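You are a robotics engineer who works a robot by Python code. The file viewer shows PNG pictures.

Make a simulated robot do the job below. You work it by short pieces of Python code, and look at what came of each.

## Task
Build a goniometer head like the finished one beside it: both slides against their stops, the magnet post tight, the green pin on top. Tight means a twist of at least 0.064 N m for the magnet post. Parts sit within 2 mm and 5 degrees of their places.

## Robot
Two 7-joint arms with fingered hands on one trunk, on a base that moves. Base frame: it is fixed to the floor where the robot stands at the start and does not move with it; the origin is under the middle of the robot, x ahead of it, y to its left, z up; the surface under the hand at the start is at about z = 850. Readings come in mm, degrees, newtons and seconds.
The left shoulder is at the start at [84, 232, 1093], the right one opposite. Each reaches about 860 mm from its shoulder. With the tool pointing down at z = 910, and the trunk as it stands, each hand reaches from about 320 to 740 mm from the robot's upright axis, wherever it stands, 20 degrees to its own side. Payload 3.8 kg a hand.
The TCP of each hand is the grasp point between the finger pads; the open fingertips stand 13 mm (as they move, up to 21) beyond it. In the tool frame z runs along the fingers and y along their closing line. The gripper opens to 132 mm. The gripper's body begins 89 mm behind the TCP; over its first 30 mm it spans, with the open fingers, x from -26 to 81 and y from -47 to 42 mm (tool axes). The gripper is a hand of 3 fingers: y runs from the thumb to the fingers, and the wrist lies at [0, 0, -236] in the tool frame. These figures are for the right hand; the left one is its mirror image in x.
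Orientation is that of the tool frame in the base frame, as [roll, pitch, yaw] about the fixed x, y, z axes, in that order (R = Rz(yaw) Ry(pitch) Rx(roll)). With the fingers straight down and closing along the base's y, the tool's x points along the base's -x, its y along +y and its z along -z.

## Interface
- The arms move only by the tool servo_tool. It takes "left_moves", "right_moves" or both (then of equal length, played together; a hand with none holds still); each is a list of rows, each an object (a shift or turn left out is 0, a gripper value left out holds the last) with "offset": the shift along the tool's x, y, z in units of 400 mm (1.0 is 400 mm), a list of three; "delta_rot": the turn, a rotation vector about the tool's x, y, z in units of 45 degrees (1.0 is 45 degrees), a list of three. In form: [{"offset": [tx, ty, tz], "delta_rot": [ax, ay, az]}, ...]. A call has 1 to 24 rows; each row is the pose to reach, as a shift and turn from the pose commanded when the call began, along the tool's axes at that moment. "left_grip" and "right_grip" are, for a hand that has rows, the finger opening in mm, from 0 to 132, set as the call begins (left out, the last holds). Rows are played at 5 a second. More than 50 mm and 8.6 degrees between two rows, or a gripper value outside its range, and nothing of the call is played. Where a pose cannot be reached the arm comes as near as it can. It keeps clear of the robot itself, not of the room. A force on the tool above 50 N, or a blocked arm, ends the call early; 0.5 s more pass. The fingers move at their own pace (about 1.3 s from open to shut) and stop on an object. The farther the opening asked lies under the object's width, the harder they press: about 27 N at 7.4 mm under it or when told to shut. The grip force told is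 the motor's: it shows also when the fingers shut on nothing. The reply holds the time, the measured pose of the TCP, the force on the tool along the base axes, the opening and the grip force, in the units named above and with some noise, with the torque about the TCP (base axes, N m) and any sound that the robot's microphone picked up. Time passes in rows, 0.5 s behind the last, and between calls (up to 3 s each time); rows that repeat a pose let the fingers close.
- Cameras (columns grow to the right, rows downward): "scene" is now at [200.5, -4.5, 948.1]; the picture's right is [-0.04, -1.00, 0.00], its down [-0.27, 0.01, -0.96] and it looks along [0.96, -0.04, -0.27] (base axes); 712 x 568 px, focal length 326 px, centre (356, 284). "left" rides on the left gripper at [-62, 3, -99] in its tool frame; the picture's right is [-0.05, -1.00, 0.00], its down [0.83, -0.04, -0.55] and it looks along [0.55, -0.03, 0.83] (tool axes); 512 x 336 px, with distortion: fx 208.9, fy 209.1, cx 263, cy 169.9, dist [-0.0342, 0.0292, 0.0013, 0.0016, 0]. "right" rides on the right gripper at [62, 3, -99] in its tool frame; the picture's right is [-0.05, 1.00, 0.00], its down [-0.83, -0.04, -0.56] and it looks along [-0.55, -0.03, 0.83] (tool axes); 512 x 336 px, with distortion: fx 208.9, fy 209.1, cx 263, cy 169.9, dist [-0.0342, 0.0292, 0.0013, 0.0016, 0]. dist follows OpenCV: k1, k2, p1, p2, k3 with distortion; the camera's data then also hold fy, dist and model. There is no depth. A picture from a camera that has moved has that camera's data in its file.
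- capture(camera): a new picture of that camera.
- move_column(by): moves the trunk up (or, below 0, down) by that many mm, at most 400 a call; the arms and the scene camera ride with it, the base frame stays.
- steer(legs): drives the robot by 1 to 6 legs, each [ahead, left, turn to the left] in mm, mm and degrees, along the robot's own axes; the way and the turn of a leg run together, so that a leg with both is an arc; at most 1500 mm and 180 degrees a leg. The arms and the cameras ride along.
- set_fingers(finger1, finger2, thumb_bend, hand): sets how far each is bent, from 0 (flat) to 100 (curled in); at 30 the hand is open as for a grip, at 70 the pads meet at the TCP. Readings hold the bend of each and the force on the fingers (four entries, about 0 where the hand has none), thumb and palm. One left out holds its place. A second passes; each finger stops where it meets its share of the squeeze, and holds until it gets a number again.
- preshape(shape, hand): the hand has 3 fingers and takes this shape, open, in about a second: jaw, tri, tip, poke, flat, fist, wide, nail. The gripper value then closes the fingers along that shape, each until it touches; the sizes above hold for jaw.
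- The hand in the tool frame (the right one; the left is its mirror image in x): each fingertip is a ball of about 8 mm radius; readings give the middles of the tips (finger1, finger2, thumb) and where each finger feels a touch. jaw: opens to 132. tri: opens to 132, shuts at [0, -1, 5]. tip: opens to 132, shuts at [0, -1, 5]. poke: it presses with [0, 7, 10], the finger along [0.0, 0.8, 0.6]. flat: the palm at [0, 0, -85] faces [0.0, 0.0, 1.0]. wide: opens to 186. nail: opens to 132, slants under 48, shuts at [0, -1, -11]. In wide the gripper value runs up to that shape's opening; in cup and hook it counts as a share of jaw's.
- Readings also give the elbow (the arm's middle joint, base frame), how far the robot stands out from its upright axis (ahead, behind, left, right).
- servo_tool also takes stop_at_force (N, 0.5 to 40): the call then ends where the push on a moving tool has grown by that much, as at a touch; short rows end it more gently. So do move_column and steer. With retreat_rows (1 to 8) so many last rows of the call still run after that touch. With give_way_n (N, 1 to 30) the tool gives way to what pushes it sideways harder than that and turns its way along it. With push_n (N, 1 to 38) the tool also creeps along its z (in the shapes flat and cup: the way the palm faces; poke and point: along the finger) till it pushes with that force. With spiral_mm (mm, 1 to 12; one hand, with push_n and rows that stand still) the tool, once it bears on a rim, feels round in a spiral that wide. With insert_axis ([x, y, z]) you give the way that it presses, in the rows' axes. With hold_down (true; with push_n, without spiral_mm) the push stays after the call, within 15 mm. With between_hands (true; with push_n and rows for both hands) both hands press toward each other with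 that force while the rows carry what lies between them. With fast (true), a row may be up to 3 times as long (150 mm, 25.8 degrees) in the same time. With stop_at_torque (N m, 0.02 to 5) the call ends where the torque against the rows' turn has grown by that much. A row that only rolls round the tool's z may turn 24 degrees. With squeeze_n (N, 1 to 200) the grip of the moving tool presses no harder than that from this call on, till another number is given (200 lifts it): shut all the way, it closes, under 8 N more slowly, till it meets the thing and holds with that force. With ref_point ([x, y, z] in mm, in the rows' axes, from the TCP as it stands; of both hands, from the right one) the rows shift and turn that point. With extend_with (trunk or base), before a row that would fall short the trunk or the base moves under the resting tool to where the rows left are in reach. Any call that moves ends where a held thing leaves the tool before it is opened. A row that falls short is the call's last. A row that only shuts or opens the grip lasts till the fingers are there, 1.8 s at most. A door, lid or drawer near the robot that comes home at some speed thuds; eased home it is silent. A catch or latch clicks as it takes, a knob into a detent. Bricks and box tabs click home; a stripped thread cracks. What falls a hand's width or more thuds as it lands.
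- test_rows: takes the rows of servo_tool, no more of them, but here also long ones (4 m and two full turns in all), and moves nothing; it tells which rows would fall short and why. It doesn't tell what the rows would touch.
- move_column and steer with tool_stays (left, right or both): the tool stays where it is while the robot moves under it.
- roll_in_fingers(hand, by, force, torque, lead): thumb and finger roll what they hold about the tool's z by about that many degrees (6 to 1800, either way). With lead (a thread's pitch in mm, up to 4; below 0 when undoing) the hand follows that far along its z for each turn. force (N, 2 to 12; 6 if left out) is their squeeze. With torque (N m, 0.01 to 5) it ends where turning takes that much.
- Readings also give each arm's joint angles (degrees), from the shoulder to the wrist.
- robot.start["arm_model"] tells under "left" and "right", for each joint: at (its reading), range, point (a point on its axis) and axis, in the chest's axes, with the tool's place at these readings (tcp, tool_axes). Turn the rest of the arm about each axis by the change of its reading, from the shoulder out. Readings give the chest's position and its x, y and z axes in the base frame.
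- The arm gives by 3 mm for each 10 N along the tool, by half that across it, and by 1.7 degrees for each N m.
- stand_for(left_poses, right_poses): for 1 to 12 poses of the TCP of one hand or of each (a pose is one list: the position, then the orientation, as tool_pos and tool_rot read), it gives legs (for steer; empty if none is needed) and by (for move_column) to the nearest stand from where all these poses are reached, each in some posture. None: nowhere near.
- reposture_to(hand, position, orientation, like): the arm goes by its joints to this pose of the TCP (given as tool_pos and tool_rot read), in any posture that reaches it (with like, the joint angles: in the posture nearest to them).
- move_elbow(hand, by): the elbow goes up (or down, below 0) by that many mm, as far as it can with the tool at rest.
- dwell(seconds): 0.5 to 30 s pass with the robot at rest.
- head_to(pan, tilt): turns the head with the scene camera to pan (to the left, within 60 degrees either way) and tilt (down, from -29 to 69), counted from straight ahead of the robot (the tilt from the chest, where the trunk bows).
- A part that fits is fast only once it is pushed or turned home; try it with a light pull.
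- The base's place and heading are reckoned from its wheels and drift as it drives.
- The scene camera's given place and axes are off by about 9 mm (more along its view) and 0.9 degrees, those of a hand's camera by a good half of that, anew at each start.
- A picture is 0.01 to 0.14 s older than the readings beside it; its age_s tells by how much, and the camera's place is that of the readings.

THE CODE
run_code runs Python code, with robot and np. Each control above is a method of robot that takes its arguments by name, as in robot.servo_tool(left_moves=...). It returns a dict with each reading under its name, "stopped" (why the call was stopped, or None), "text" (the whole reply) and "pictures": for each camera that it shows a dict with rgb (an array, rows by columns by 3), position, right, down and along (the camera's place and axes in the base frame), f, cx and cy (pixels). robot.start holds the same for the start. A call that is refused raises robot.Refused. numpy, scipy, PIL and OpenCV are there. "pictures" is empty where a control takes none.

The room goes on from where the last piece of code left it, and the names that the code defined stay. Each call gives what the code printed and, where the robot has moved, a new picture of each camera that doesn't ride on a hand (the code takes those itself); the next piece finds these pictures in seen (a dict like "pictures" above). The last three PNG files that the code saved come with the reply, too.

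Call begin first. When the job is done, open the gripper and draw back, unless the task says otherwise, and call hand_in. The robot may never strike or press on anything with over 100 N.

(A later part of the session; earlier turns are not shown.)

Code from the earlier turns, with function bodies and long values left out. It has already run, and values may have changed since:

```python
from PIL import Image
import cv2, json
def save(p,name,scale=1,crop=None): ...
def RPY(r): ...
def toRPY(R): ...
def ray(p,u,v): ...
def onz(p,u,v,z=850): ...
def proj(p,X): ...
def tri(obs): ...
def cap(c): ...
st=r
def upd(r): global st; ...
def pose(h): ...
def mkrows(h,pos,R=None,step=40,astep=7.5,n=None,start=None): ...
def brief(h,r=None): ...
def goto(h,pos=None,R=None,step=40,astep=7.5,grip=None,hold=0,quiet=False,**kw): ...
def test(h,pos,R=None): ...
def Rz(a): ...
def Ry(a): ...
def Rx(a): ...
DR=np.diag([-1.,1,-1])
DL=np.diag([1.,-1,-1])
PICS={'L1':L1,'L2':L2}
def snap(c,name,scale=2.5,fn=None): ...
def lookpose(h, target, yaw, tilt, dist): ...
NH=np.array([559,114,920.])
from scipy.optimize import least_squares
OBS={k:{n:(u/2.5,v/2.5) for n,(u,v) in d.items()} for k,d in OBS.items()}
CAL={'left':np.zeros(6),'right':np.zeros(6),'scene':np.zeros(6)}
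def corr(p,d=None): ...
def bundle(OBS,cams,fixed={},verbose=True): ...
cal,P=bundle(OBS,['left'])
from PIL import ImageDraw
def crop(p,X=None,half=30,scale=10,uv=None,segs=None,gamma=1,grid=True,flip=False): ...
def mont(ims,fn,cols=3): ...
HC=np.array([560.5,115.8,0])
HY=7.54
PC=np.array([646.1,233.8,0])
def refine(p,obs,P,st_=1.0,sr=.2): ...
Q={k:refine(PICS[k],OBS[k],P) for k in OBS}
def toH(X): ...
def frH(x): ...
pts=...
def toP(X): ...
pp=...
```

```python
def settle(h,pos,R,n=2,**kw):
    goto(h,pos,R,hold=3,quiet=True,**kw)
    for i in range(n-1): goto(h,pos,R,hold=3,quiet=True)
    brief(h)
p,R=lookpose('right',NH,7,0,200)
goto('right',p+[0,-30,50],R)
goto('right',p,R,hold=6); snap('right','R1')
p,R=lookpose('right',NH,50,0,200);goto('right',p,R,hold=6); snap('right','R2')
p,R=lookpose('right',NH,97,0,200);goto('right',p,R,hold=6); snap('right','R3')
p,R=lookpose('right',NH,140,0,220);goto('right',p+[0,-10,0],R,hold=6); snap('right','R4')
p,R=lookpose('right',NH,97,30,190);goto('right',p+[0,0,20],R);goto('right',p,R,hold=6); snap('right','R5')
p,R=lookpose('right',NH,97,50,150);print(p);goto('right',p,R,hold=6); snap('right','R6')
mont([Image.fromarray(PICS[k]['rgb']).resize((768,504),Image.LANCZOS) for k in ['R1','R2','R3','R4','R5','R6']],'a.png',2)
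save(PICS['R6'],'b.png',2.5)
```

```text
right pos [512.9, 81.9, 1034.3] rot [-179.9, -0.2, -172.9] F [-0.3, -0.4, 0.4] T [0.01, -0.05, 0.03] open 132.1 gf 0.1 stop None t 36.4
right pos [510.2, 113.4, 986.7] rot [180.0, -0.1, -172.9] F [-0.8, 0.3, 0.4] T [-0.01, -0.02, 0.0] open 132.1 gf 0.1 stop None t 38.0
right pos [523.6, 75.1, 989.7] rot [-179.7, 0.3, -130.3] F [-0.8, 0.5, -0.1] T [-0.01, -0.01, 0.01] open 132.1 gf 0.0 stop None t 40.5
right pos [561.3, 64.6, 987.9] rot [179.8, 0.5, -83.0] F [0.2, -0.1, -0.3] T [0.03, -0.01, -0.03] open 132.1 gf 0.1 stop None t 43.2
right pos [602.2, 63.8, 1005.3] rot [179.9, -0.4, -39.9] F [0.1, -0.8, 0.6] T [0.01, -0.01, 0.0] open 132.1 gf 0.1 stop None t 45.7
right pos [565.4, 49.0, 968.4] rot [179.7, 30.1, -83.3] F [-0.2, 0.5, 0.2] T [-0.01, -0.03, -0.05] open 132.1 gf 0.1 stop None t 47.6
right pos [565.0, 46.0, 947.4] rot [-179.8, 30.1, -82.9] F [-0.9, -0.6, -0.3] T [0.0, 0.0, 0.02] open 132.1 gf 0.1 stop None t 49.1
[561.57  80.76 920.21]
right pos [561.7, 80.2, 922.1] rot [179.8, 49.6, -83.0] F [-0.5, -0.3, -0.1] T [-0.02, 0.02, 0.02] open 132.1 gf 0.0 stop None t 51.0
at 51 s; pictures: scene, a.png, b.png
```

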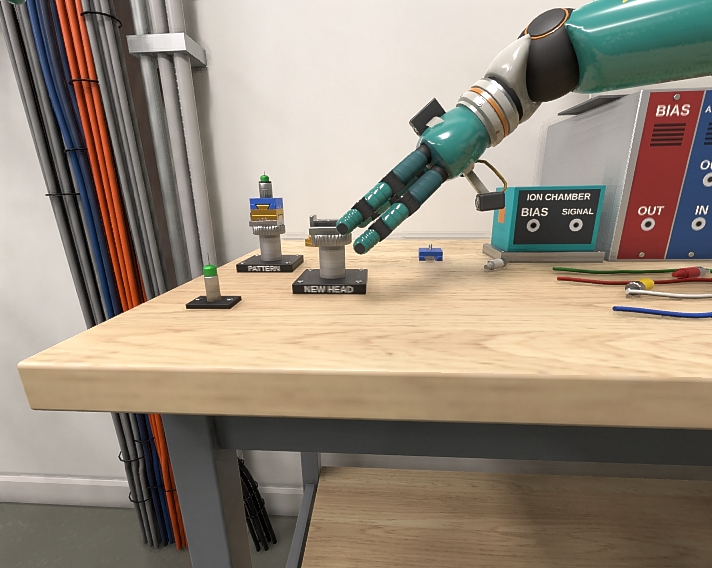

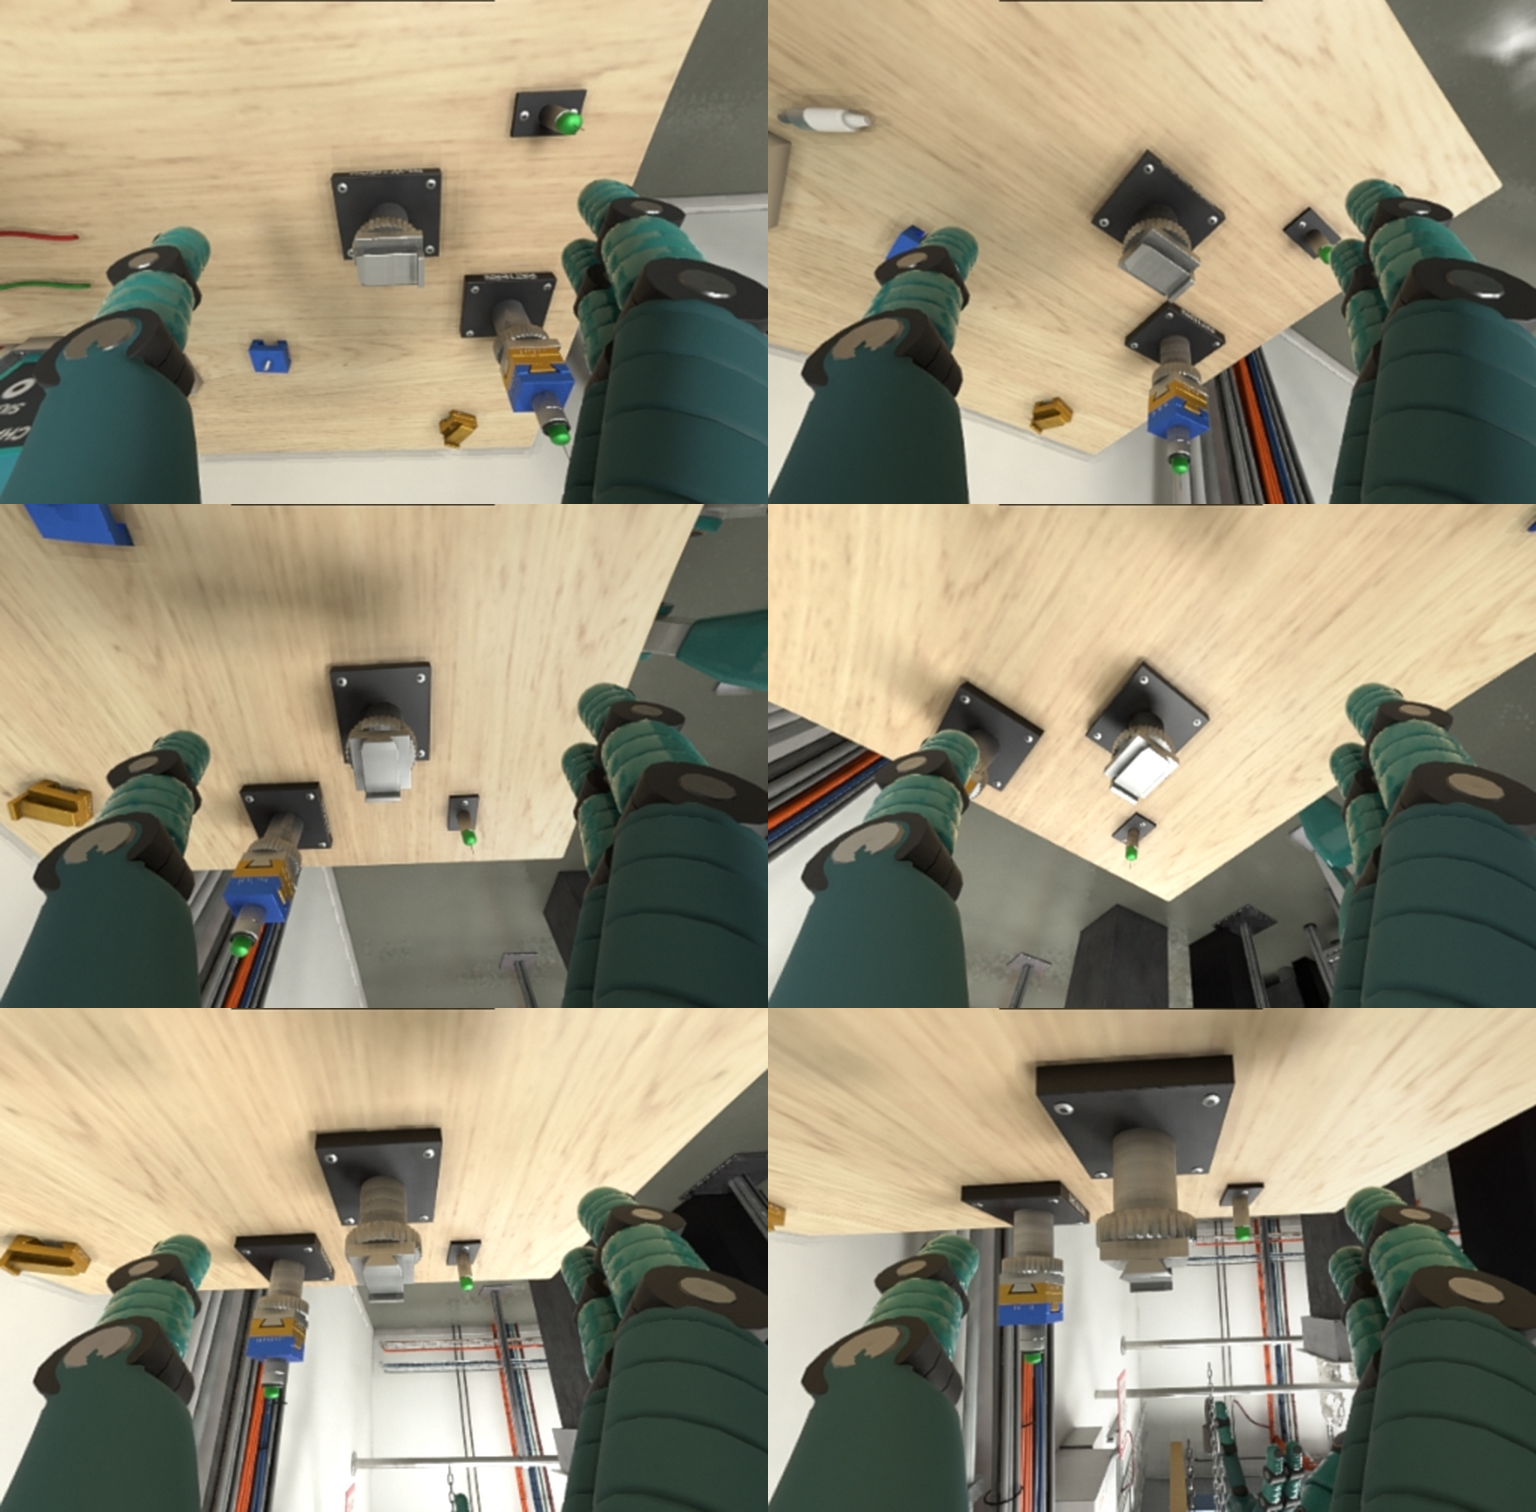

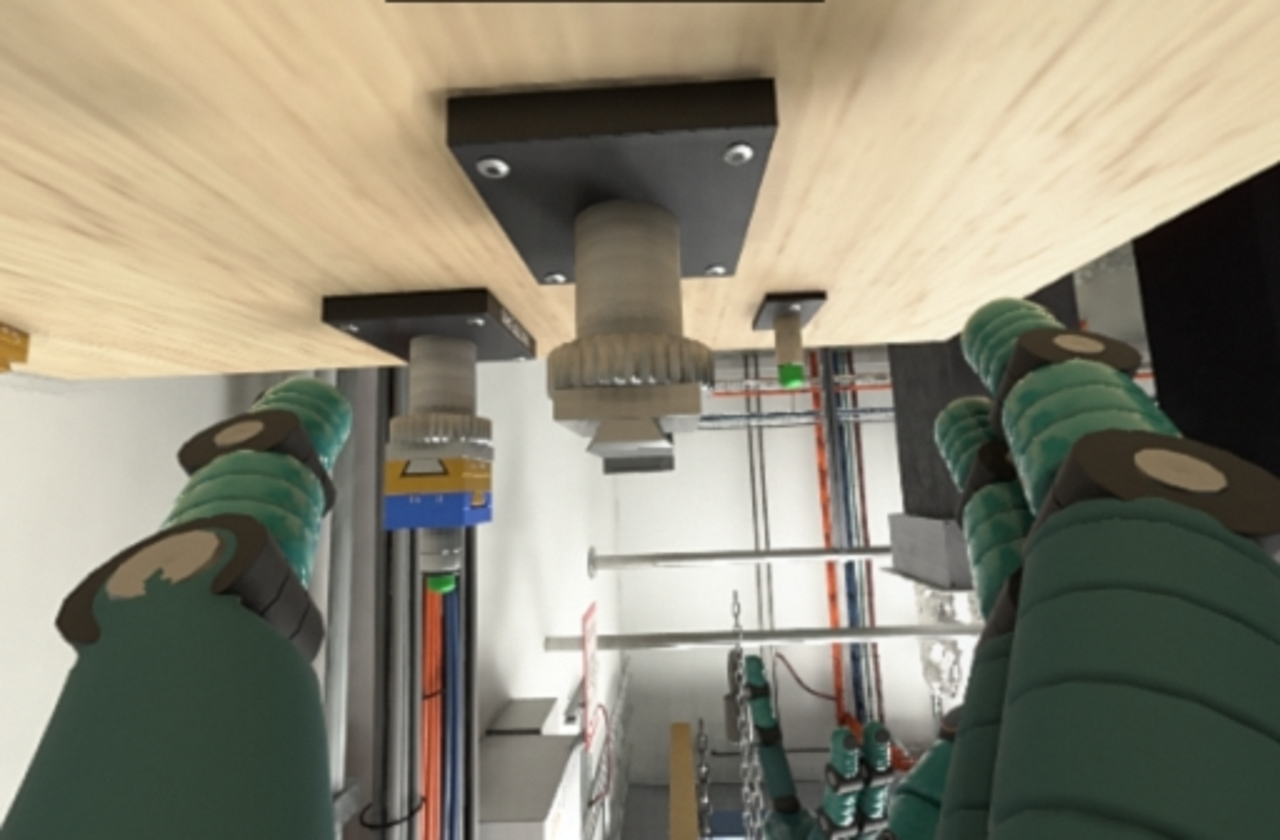

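```python
RO={'R1':((0,0),dict(NS1=(342,188),NS2=(430,184),NS3=(429,250),NS4=(349,253),PS1=(476,288),PS2=(546,286),PS4=(471,332),HS1=(524,115))),
'R2':((768,0),dict(NS1=(1148,168),NS4=(1102,217),NS2=(1214,219),PS1=(1170,315),PS4=(1133,339),PS2=(1217,340),HS1=(1304,225))),
'R3':((0,504),dict(NS4=(342,682),NS1=(421,678),NS2=(420,753),PS4=(251,799),PS1=(311,797),PS2=(323,845),HS1=(464,808))),
'R4':((768,504),dict(NS4=(1144,679),NS3=(1098,736),NS1=(1198,720),PS4=(965,699),PS1=(1029,739),PS2=(997,784),HS1=(1143,825),HS2=(1123,836))),
'R5':((0,1008),dict(NS4=(331,1159),NS1=(429,1153),NS3=(350,1221),NS2=(424,1217),PS4=(252,1252),PS1=(309,1249),HS1=(464,1252)))}
for k,(o,d) in RO.items(): OBS[k]={n:((u-o[0])/1.5,(v-o[1])/1.5) for n,(u,v) in d.items()}
OBS['R6']={n:(u/2.5,v/2.5) for n,(u,v) in dict(NS4=(492,167),NS1=(738,153),NS3=(556,279),NS2=(715,271),PS4=(352,327),PS1=(478,322),HS1=(795,308)).items()}
cal,P=bundle(OBS,['left','right']); CAL.update(cal)
mont([crop(PICS['R6'],HC+[0,0,925],half=40,scale=9),crop(PICS['R6'],PC+[0,0,945],half=40,scale=9),crop(PICS['R3'],HC+[0,0,925],half=40,scale=9),crop(PICS['R5'],HC+[0,0,925],half=40,scale=9)],'a.png',2)
```

```text
left [-1.88 -4.34  4.65 -0.68  0.45  0.11] +- [0.7  0.68 0.74 0.14 0.15 0.1 ]
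right [ 4.56  0.81  8.86  0.36 -0.02 -0.75] +- [0.52 0.94 0.62 0.17 0.11 0.12]
L1 mean [-0.84  0.2 ] rms 0.65
L2 mean [0.46 0.32] rms 0.46
L4 mean [ 0.1  -0.38] rms 0.35
L5 mean [ 0.09 -0.42] rms 0.44
L6 mean [0.32 1.22] rms 0.97
L7 mean [ 0.8  -0.54] rms 0.86
L8 mean [-0.26  0.11] rms 0.34
L9 mean [-0.2  -0.54] rms 0.44
L10 mean [-0.33  1.29] rms 0.98
R1 mean [ 0.06 -1.02] rms 1.01
R2 mean [0.26 1.09] rms 1.39
R3 mean [-0.09 -0.6 ] rms 0.84
R4 mean [-0.81  0.71] rms 1.09
R5 mean [ 0.66 -0.42] rms 1.13
R6 mean [-0.13  0.4 ] rms 0.6
HS1 [479.67 199.29 857.38]
HS2 [476.11 232.   855.57]
NS1 [537.26  80.12 862.4 ]
NS2 [529.16 143.71 862.86]
NS3 [584.51 150.84 863.35]
NS4 [592.85  86.38 863.29]
PS1 [622.1  196.87 863.7 ]
PS2 [613.59 259.59 864.  ]
PS3 [666.1  266.51 865.79]
PS4 [677.62 203.69 863.49]
at 51 s; pictures: a.png
```

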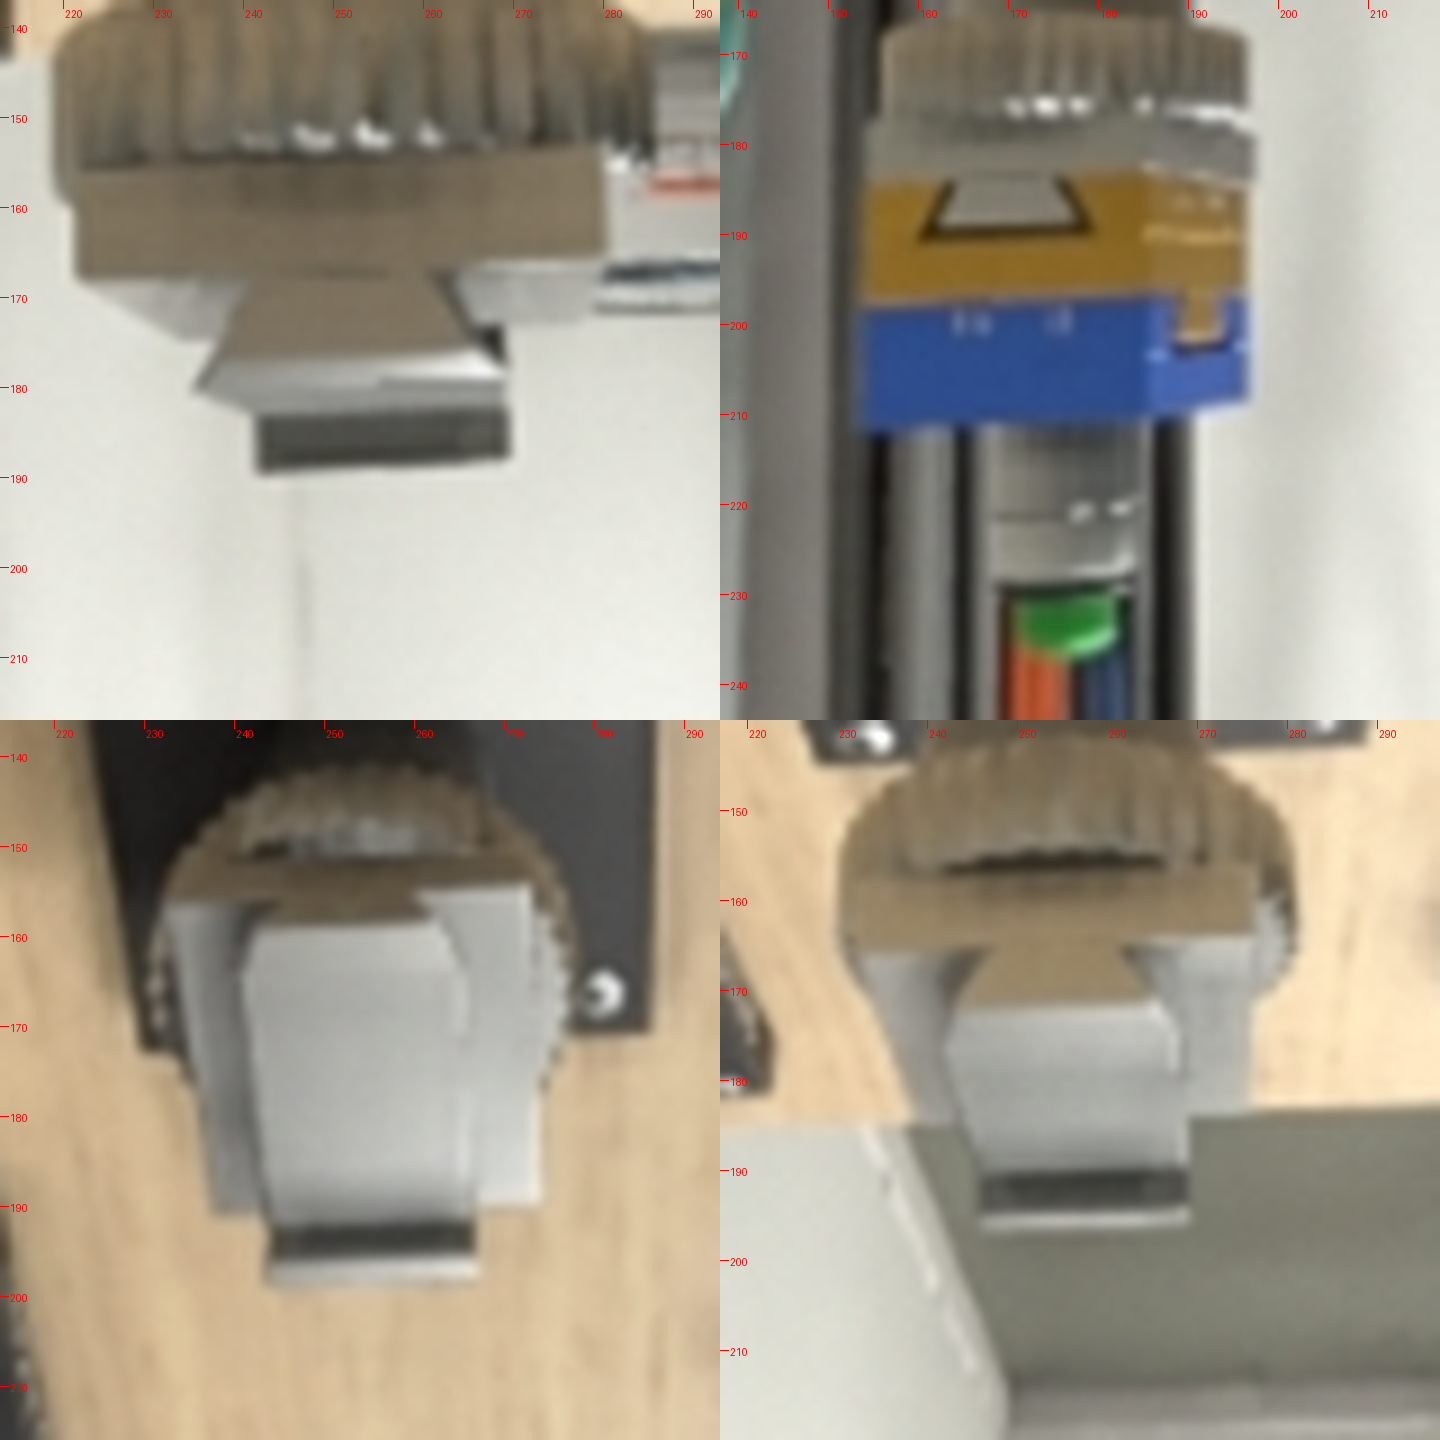

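```python
calR,PR=bundle({k:v for k,v in OBS.items() if k[0]=='R'},['right'])
calL,PL=bundle({k:v for k,v in OBS.items() if k[0]=='L'},['left'],verbose=False)
for n in PR: print(n,PR[n]-PL[n])
print(st['robot x, y, heading'],st['chest position'])
for k in ['R1','R2','R6']:
    p=PICS[k]; t,Rt=p['tool']; print(Rt.T@(p['position']-t),Rt.T@p['along'],p['age_s'])
```

```text
right [ 2.16  0.14  9.54  0.44  0.23 -0.26] +- [0.49 1.26 2.42 0.21 0.1  0.14]
R1 mean [-0.06 -0.1 ] rms 0.34
R2 mean [0.07 1.41] rms 1.53
R3 mean [ 0.05 -0.7 ] rms 0.89
R4 mean [-0.23  0.27] rms 0.51
R5 mean [ 0.63 -0.59] rms 1.18
R6 mean [-0.19  0.13] rms 0.29
HS1 [480.66 199.29 856.25]
NS1 [538.37  79.01 862.51]
NS2 [530.45 142.54 862.34]
NS3 [585.55 149.1  863.04]
NS4 [593.77  85.15 863.28]
PS1 [623.24 196.1  862.08]
PS2 [615.41 258.57 862.1 ]
PS4 [678.62 203.31 861.45]
HS1 [ 2.66 -0.82 -2.14]
NS1 [ 1.69 -1.35 -3.17]
NS2 [ 2.21 -1.68 -3.09]
NS3 [ 1.28 -2.54 -2.49]
NS4 [ 1.03 -1.98 -2.8 ]
PS1 [ 1.16 -2.13 -4.14]
PS2 [ 1.69 -3.54 -3.77]
PS4 [-0.04 -2.26 -3.96]
[3.4, 0.6, -0.1] [40.8, 0.4, 1074.2]
[ 63.3    2.12 -99.99] [-0.55 -0.03  0.83] 0.122
[ 63.4    3.11 -98.55] [-0.56 -0.03  0.83] 0.133
[ 63.64   3.7  -99.15] [-0.55 -0.03  0.83] 0.114
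at 51 s; pictures: none, as the robot has not moved
```

```python
for k in ['R2','R3','R5']:
    q=corr(PICS[k],calR['right'])
    print(k,{n:np.round(proj(q,PR[n])[0]-OBS[k][n],1) for n in OBS[k] if n in PR})
for i in range(4):
    upd(robot.dwell(seconds=.5)); p=cap('right'); print(st['right_tool_pos'],st['right_tool_rot'],p['position'],p['along'],st['left_tool_pos'])
ims=[]
for k in ['R2','R5']:
    im=Image.fromarray(PICS[k]['rgb']).crop((150,80,400,250)).resize((1250,850),Image.LANCZOS); d=ImageDraw.Draw(im)
    for n,uv in OBS[k].items():
        a=(np.array(uv)-[150,80])*5; d.ellipse([a[0]-2,a[1]-2,a[0]+2,a[1]+2],fill='red'); d.text((a[0]+8,a[1]),n,fill='red')
    ims.append(im)
mont(ims,'a.png',1)
```

```text
R2 {'NS1': array([ 0.1, -0.1]), 'NS4': array([0.5, 3. ]), 'NS2': array([-1. ,  0.6]), 'PS1': array([0.1, 0.1]), 'PS4': array([1.6, 3.7]), 'PS2': array([-0.4,  2.4]), 'HS1': array([-0.4,  0.2])}
R3 {'NS4': array([-0.3, -1.1]), 'NS1': array([-0.4, -0.6]), 'NS2': array([0.3, 0.2]), 'PS4': array([-0.2, -0. ]), 'PS1': array([-0. , -0.1]), 'PS2': array([ 0.1, -0.5]), 'HS1': array([ 0.8, -2.9])}
R5 {'NS4': array([ 0.9, -1.1]), 'NS1': array([ 0.8, -0.3]), 'NS3': array([ 0.9, -0.1]), 'NS2': array([0.8, 0.2]), 'PS4': array([-2.1, -0.6]), 'PS1': array([1., 0.]), 'HS1': array([ 2.2, -2.2])}
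[561.8, 80.2, 922.2] [179.8, 49.6, -83.0] [572.6 -36.1 938. ] [-0.1   0.99 -0.12] [430.0, 379.5, 1101.2]
[561.8, 80.2, 922.2] [179.8, 49.6, -83.0] [572.6 -36.1 938. ] [-0.1   0.99 -0.12] [430.0, 379.5, 1101.2]
[561.8, 80.2, 922.2] [179.8, 49.6, -83.0] [572.6 -36.1 938. ] [-0.1   0.99 -0.12] [429.9, 379.5, 1101.2]
[561.8, 80.2, 922.2] [179.8, 49.6, -83.0] [572.6 -36.1 938. ] [-0.1   0.99 -0.12] [429.9, 379.5, 1101.2]
at 53 s; pictures: scene, a.png
```

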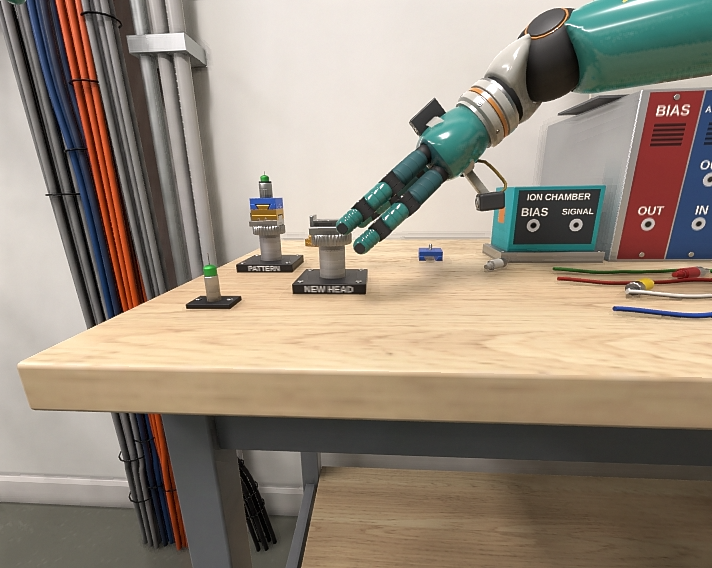

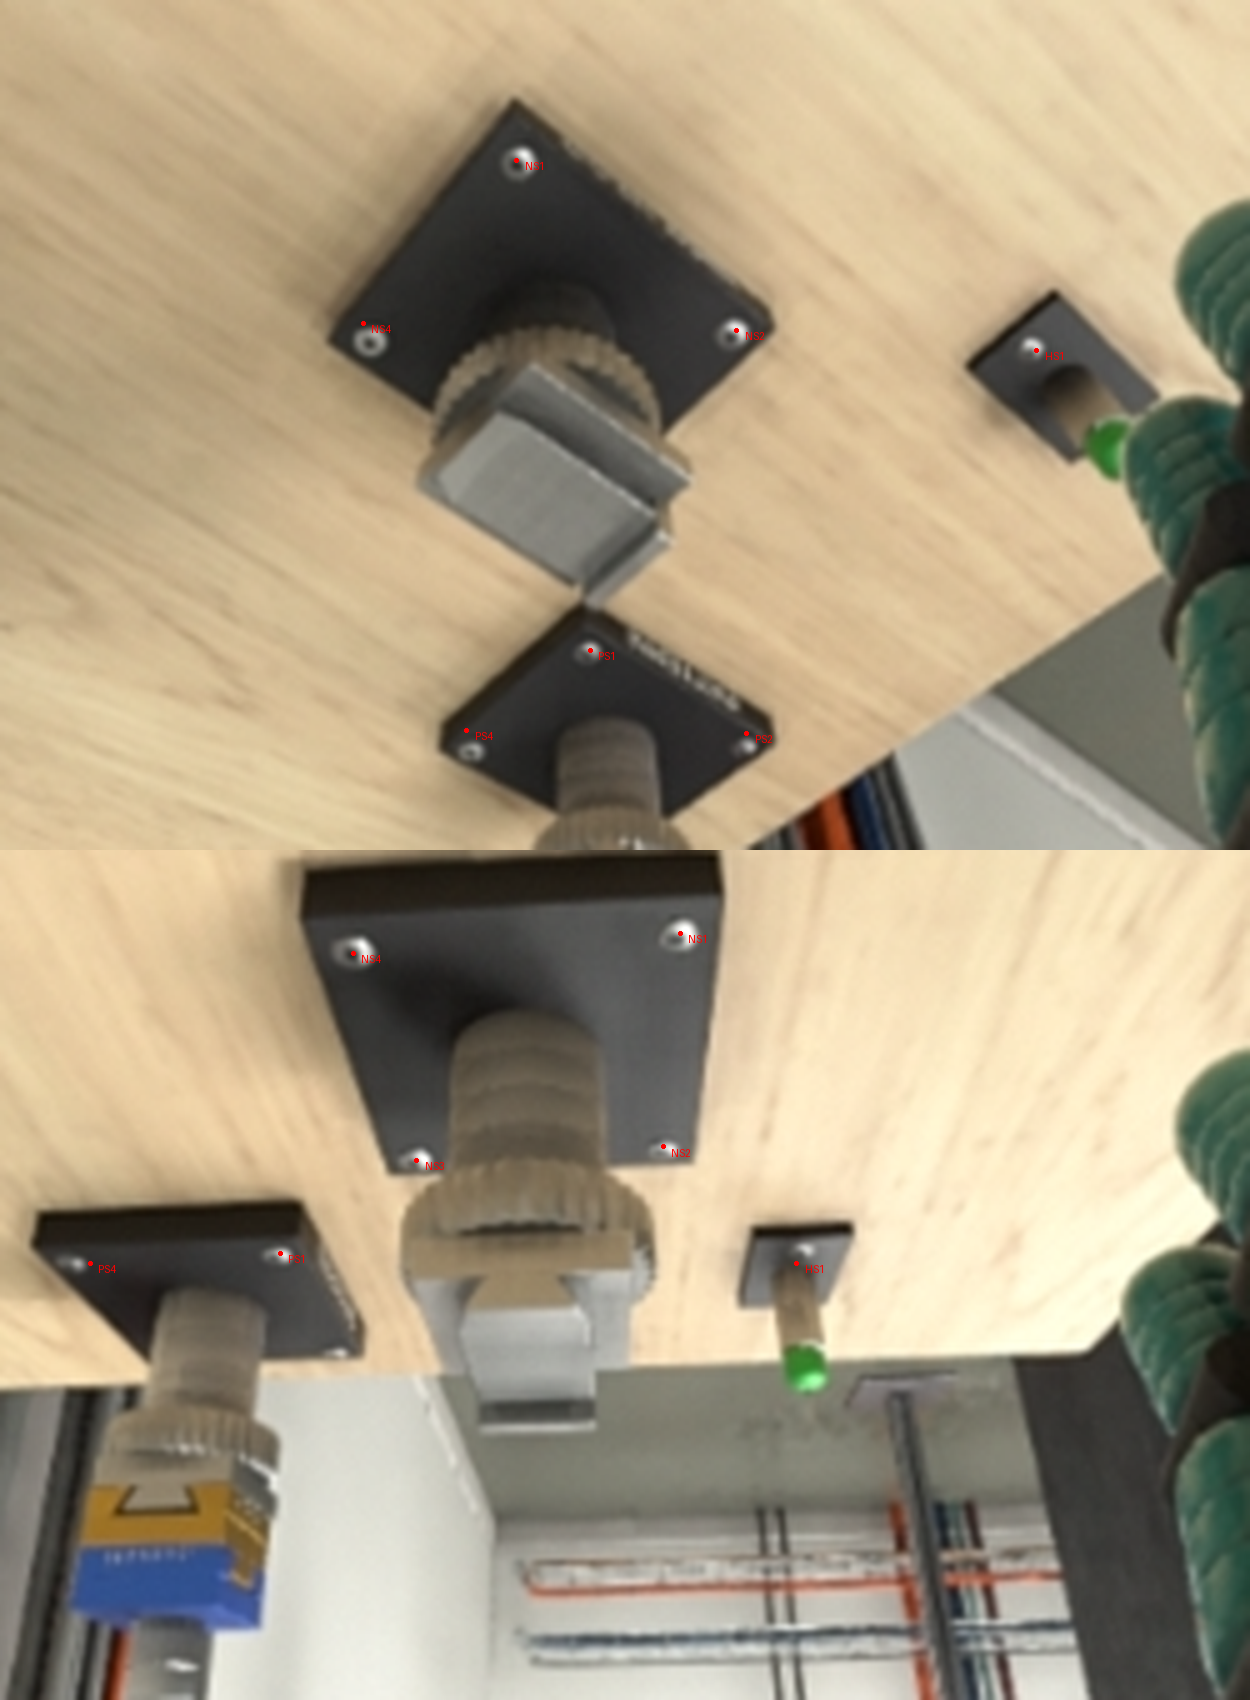

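```python
from scipy import ndimage as ndi
def screw(p,uv,X=None,W=9):
    u0,v0=int(round(uv[0]))-W,int(round(uv[1]))-W
    H_,W_=p['rgb'].shape[:2]
    if u0<0 or v0<0 or u0+2*W>W_ or v0+2*W>H_: return None
    g=p['rgb'][v0:v0+2*W,u0:u0+2*W].astype(np.float32).mean(2); g=cv2.resize(g,None,fx=6,fy=6,interpolation=cv2.INTER_CUBIC)
    base=np.percentile(g,25)
    best=None
    for dth in (35,45,55,70):
        m=ndi.binary_fill_holes(g>base+dth); lab,n=ndi.label(m)
        for i in range(1,n+1):
            ys,xs=np.nonzero(lab==i)
            if len(xs)<100 or xs.min()==0 or ys.min()==0 or xs.max()==g.shape[1]-1 or ys.max()==g.shape[0]-1: continue
            hull=cv2.convexHull(np.stack([xs,ys],1).astype(np.int32)); mm=cv2.moments(hull)
            c=np.array([(mm['m10']/mm['m00']+.5)/6+u0,(mm['m01']/mm['m00']+.5)/6+v0]); dd=np.linalg.norm(c-uv)
            if dd<4.5 and (best is None or dd<best[0]): best=(dd,c)
        if best: return tuple(best[1])
    return None
OB2={}
for k in OBS:
    OB2[k]={}
    for n,uv in OBS[k].items():
        s=screw(PICS[k],np.array(uv))
        if s is not None: OB2[k][n]=s
    print(k,len(OBS[k]),len(OB2[k]),end='; ')
print()
calR,PR=bundle({k:v for k,v in OB2.items() if k[0]=='R'},['right'])
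calL,PL=bundle({k:v for k,v in OB2.items() if k[0]=='L'},['left'])
cal,P=bundle(OB2,['left','right'])
```

```text
L1 6 6; L2 8 8; L4 6 6; L5 7 6; L6 5 5; L7 7 7; L8 9 9; L9 8 8; L10 6 6; R1 8 8; R2 7 7; R3 7 7; R4 8 7; R5 7 7; R6 7 7; 
right [ 2.24 -0.1   9.58  0.5   0.15 -0.46] +- [0.48 1.05 2.03 0.18 0.09 0.14]
R1 mean [-0.13  0.12] rms 0.38
R2 mean [0.06 0.06] rms 0.15
R3 mean [0.   0.08] rms 0.23
R4 mean [-0.23 -0.09] rms 0.23
R5 mean [ 0.99 -0.16] rms 0.73
R6 mean [-0.29  0.06] rms 0.29
HS1 [480.07 198.73 854.49]
NS1 [538.13  79.29 862.11]
NS2 [529.83 142.61 861.92]
NS3 [585.02 149.73 862.11]
NS4 [593.86  85.95 862.57]
PS1 [623.25 195.25 862.4 ]
PS2 [614.8  258.88 861.91]
PS4 [679.12 202.73 862.2 ]
left [-2.38 -3.25  0.43 -0.8   0.63 -0.1 ] +- [0.83 0.75 0.87 0.16 0.19 0.14]
L1 mean [-0.3   0.24] rms 0.3
L2 mean [0.85 0.21] rms 0.72
L4 mean [ 0.22 -0.38] rms 0.38
L5 mean [ 0.05 -0.39] rms 0.35
L6 mean [-0.1   1.18] rms 0.98
L7 mean [ 0.46 -0.39] rms 0.77
L8 mean [-0.17  0.2 ] rms 0.34
L9 mean [-0.35 -0.15] rms 0.34
L10 mean [-0.36  0.07] rms 0.34
HS1 [478.03 200.2  858.83]
HS2 [473.93 232.71 857.5 ]
NS1 [536.65  81.16 866.01]
NS2 [527.88 144.48 866.13]
NS3 [583.76 151.82 866.04]
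NS4 [592.14  87.18 863.04]
PS1 [621.71 197.83 866.51]
PS2 [613.87 261.82 865.33]
PS3 [667.7  269.35 866.54]
PS4 [678.67 205.29 865.  ]
left [-2.25 -4.52  5.36 -0.7   0.52  0.18] +- [0.74 0.74 0.72 0.14 0.16 0.11]
right [ 3.94  1.91  9.83  0.62  0.01 -0.67] +- [0.51 0.92 0.61 0.17 0.11 0.12]
L1 mean [-1.25  0.13] rms 0.9
L2 mean [0.32 0.46] rms 0.61
L4 mean [ 0.09 -0.41] rms 0.42
L5 mean [ 0.46 -0.25] rms 0.52
L6 mean [0.42 1.05] rms 0.94
L7 mean [ 1.02 -0.64] rms 1.09
L8 mean [-0.33 -0.01] rms 0.41
L9 mean [-0.27 -0.53] rms 0.51
L10 mean [-0.26  1.27] rms 0.95
R1 mean [ 0.16 -0.97] rms 0.83
R2 mean [ 0.37 -0.24] rms 0.5
R3 mean [-0.2   0.26] rms 0.33
R4 mean [-1.09  0.14] rms 0.8
R5 mean [0.94 0.1 ] rms 0.76
R6 mean [-0.32  0.26] rms 0.53
HS1 [479.83 199.02 856.52]
HS2 [476.05 231.38 856.25]
NS1 [537.24  80.69 863.11]
NS2 [528.92 143.71 863.55]
NS3 [583.98 150.79 863.69]
NS4 [592.88  87.36 863.65]
PS1 [621.95 196.12 864.16]
PS2 [613.72 259.08 864.05]
PS3 [666.9  266.25 865.54]
PS4 [677.64 203.16 864.03]
at 53 s; pictures: none, as the robot has not moved
```

```python
CAL['left']=calL['left'];CAL['right']=calR['right']
p,R=lookpose('right',NH,97,30,200);goto('right',p+[0,-20,30],R)
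goto('right',[540,-20,1050],Rz(60)@DR)
goto('left',[400,400,1050],Rz(-120)@DL,hold=6);snap('left','K1',fn='a.png')
goto('left',[300,420,1000],Rz(-100)@DL,hold=6);snap('left','K2',fn='b.png')
```

```text
right pos [564.6, 17.9, 981.4] rot [-180.0, 30.2, -82.9] F [-0.1, -0.4, -0.3] T [0.0, 0.03, 0.02] open 132.1 gf 0.0 stop None t 54.1
right pos [539.1, -19.4, 1053.2] rot [-179.7, -0.1, -120.2] F [-0.2, 0.2, 0.3] T [0.0, -0.02, -0.01] open 132.1 gf 0.1 stop None t 55.9
left pos [398.9, 398.9, 1049.0] rot [-179.9, 0.1, -119.8] F [-0.3, 0.5, -1.2] T [-0.03, -0.01, -0.03] open 131.9 gf 0.1 stop None t 60.2
left pos [300.2, 420.1, 1003.4] rot [-179.9, 0.3, -100.0] F [-0.7, 0.9, 0.1] T [0.01, -0.01, 0.02] open 131.9 gf 0.1 stop None t 62.1
at 62 s; pictures: scene, a.png, b.png
```

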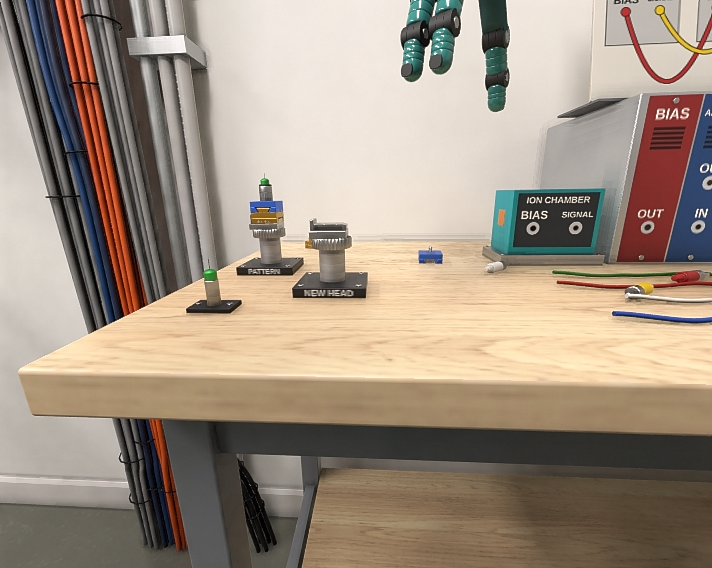

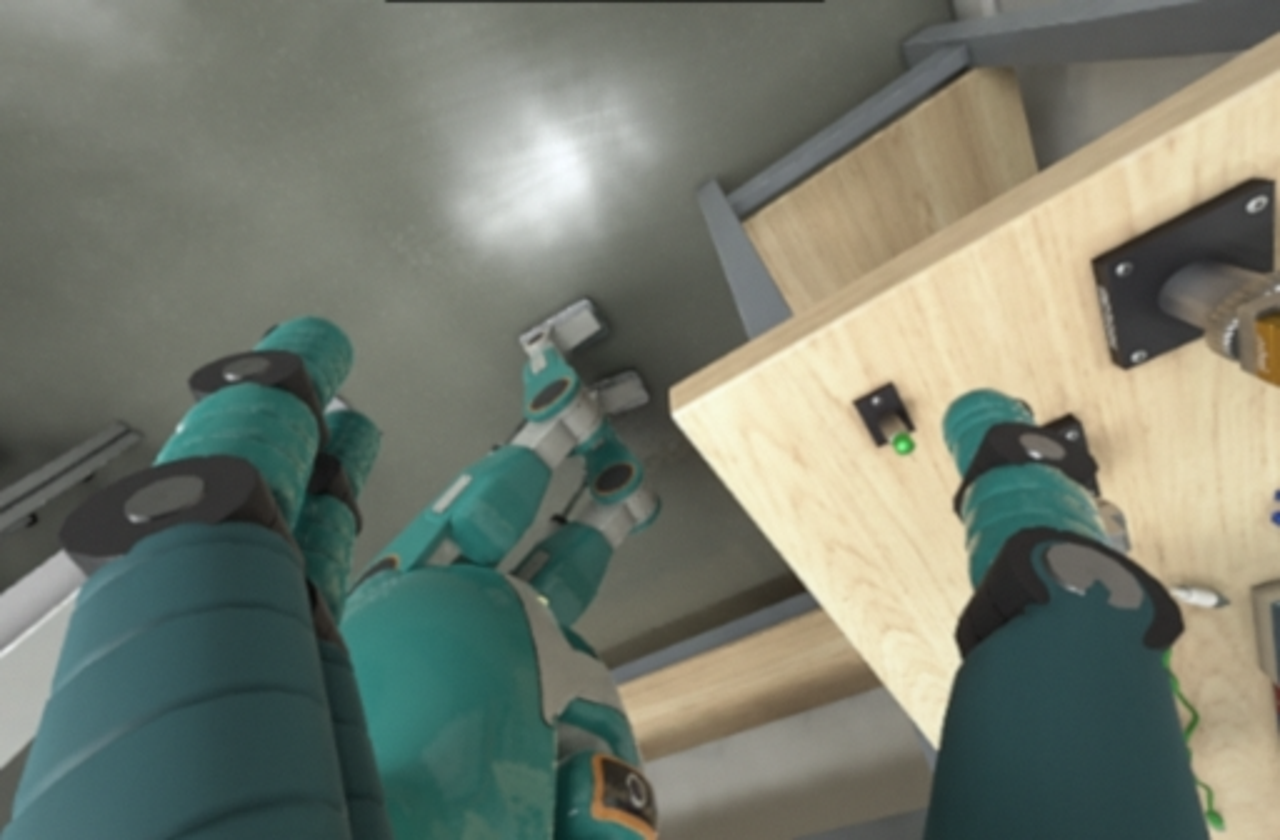

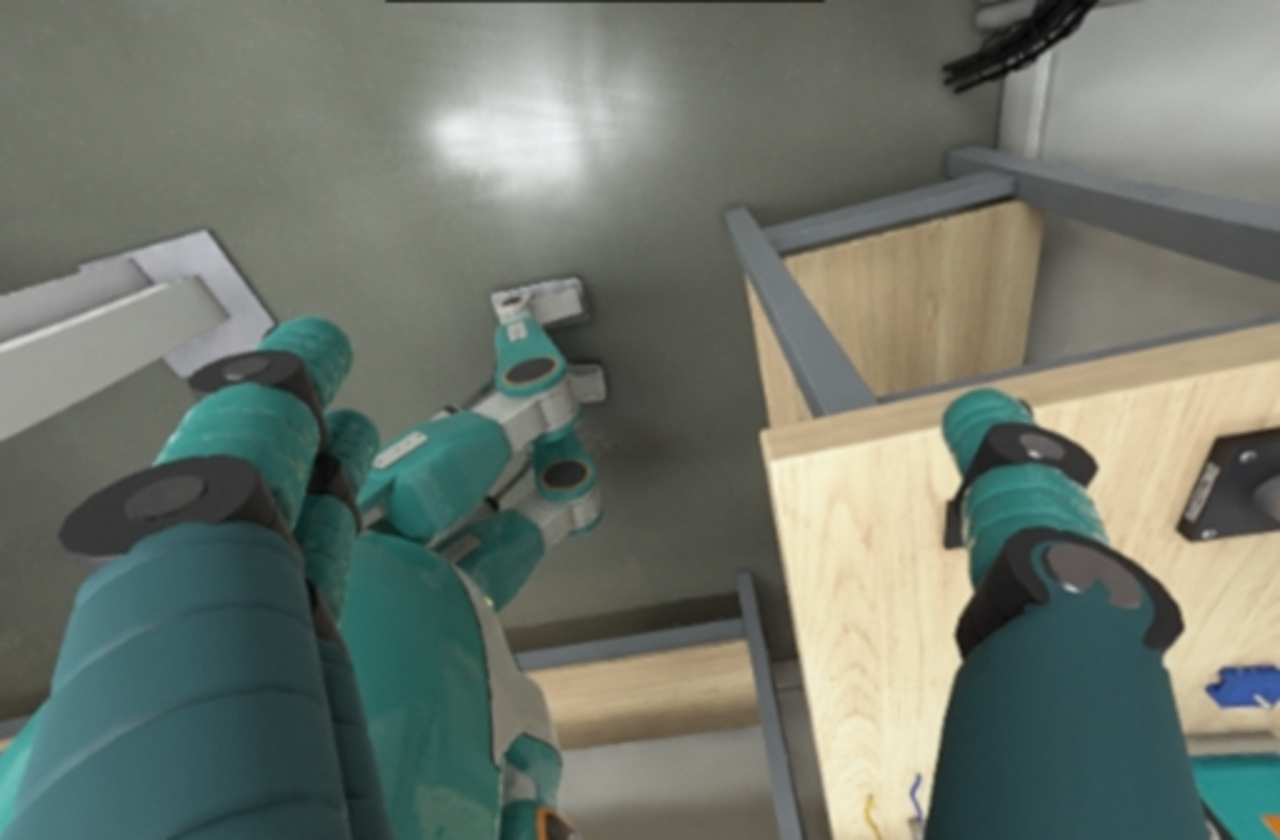

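```python
K1,K2=corr(PICS['K1']),corr(PICS['K2'])
print('knee',tri([(K1,600/2.5,405/2.5),(K2,574/2.5,402/2.5)]),'toe',onz(K2,585/2.5,300/2.5,0),'leg',onz(K2,727/2.5,212/2.5,0))
print('chest front',tri([(K1,543/2.5,600/2.5),(K2,490/2.5,603/2.5)]))
goto('left',[420,300,1080],Rz(-30)@DL)
goto('right',[450,-120,1060],Rz(30)@DR)
r=upd(robot.steer(legs=[[140,0,0]],stop_at_force=10)); print(r['text'])
```

```text
knee (array([132.85,  72.99, 396.  ]), [array([-0.1,  1.2]), array([ 0.5, -1.2])]) toe [109.13  88.28   0.  ] leg [427.06 235.14   0.  ]
chest front (array([ 91.76,  70.33, 769.96]), [array([-0.1,  0.4]), array([ 0.2, -0.4])])
left pos [421.7, 299.5, 1076.5] rot [179.9, -0.1, -30.0] F [0.0, 0.7, 0.2] T [0.0, 0.02, 0.0] open 131.9 gf 0.0 stop None t 64.6
right pos [448.8, -121.5, 1057.3] rot [179.8, 0.2, -150.5] F [-0.5, -0.9, 0.0] T [0.04, 0.04, 0.01] open 132.1 gf 0.0 stop None t 66.0
time: 69.3
left_tool_pos: [562.2, 300.2, 1076.1]
left_tool_rot: [179.9, -0.1, -30.3]
left_wrist_force: [0.4, -0.8, 0.6]
left_torque: [0.0, -0.01, -0.01]
left_opening: 131.9
left_finger_force: 0.1
left_shape: jaw
left_bend: [30.0, 30.0, 30.0]
left_finger forces: [0.0, 0.0, 0.0, 0.0, 0.0, 0.0]
left_fingertips: [[-12.1, 74.0, 5.2], [11.6, 73.9, 4.8], [-0.3, -74.8, 4.2]]
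left_joint angles: [140.4, 93.3, -82.9, 109.2, -61.2, 105.7, 109.4]
left_elbow: [358.3, 501.4, 1216.4]
right_tool_pos: [587.7, -122.1, 1058.4]
right_tool_rot: [179.8, -0.1, -150.4]
right_wrist_force: [1.1, -0.2, -0.4]
right_torque: [0.02, 0.0, 0.03]
right_opening: 132.1
right_finger_force: 0.0
right_shape: jaw
right_bend: [30.0, 30.0, 30.0]
right_finger forces: [0.1, 0.0, 0.1, 0.0, 0.0, 0.0]
right_fingertips: [[12.2, 73.4, 5.4], [-11.9, 74.0, 5.3], [0.3, -74.7, 4.7]]
right_joint angles: [147.2, 65.9, -91.2, 103.8, -57.2, 92.1, 127.6]
right_elbow: [446.4, -385.0, 1266.2]
trunk travel left (down, up): [-378.0, 103.0]
robot x, y, heading: [141.5, 2.7, -0.3]
stands out: [500.0, 280.0, 572.0, 454.0]
chest position: [179.1, 0.6, 1078.1]
chest axes: [[0.8954, -0.0019, -0.4452], [0.0021, 1.0, 0.0], [0.4452, -0.0009, 0.8954]]
head pan, tilt: [10.1, 15.0]
at 69 s; pictures: scene
```

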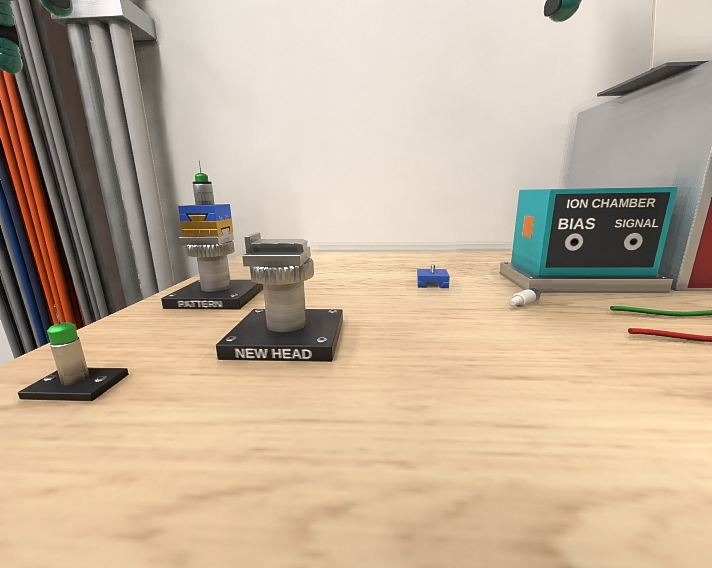

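```python
test('left',[858,229,862],Rz(-120)@DL)
test('left',[800,229,1040],Rz(-30)@DL)
goto('left',[780,240,1050],Rz(-30)@DL,hold=5,grip=110); snap('left','G1',fn='a.png')
print(st['left_joint angles'],st['left_elbow'])
```

```text
left hand would fall short: row 12 (row 12: the arm is stretched; short by 10.0 mm and 2.0 degrees; the last pose is in reach with the trunk moved by -50.0 mm; with extend_with the robot looks for a place from which the rows are in reach)
left fingertips at the last pose, as now bent (base frame): [[799.0, 277.0, 857.0], [787.0, 256.0, 857.0], [923.0, 192.0, 858.0]]
every row is in reach
left fingertips at the last pose, as now bent (base frame): [[752.0, 172.0, 1035.0], [773.0, 160.0, 1035.0], [837.0, 295.0, 1036.0]]
left pos [776.9, 239.5, 1051.9] rot [179.9, -0.1, -30.3] F [0.6, -0.1, 0.3] T [-0.01, 0.03, -0.03] open 108.6 gf 0.0 stop None t 71.5
[133.4, 54.4, -87.0, 50.4, -72.8, 103.4, 85.7] [507.4, 339.1, 1211.7]
at 72 s; pictures: scene, a.png
```

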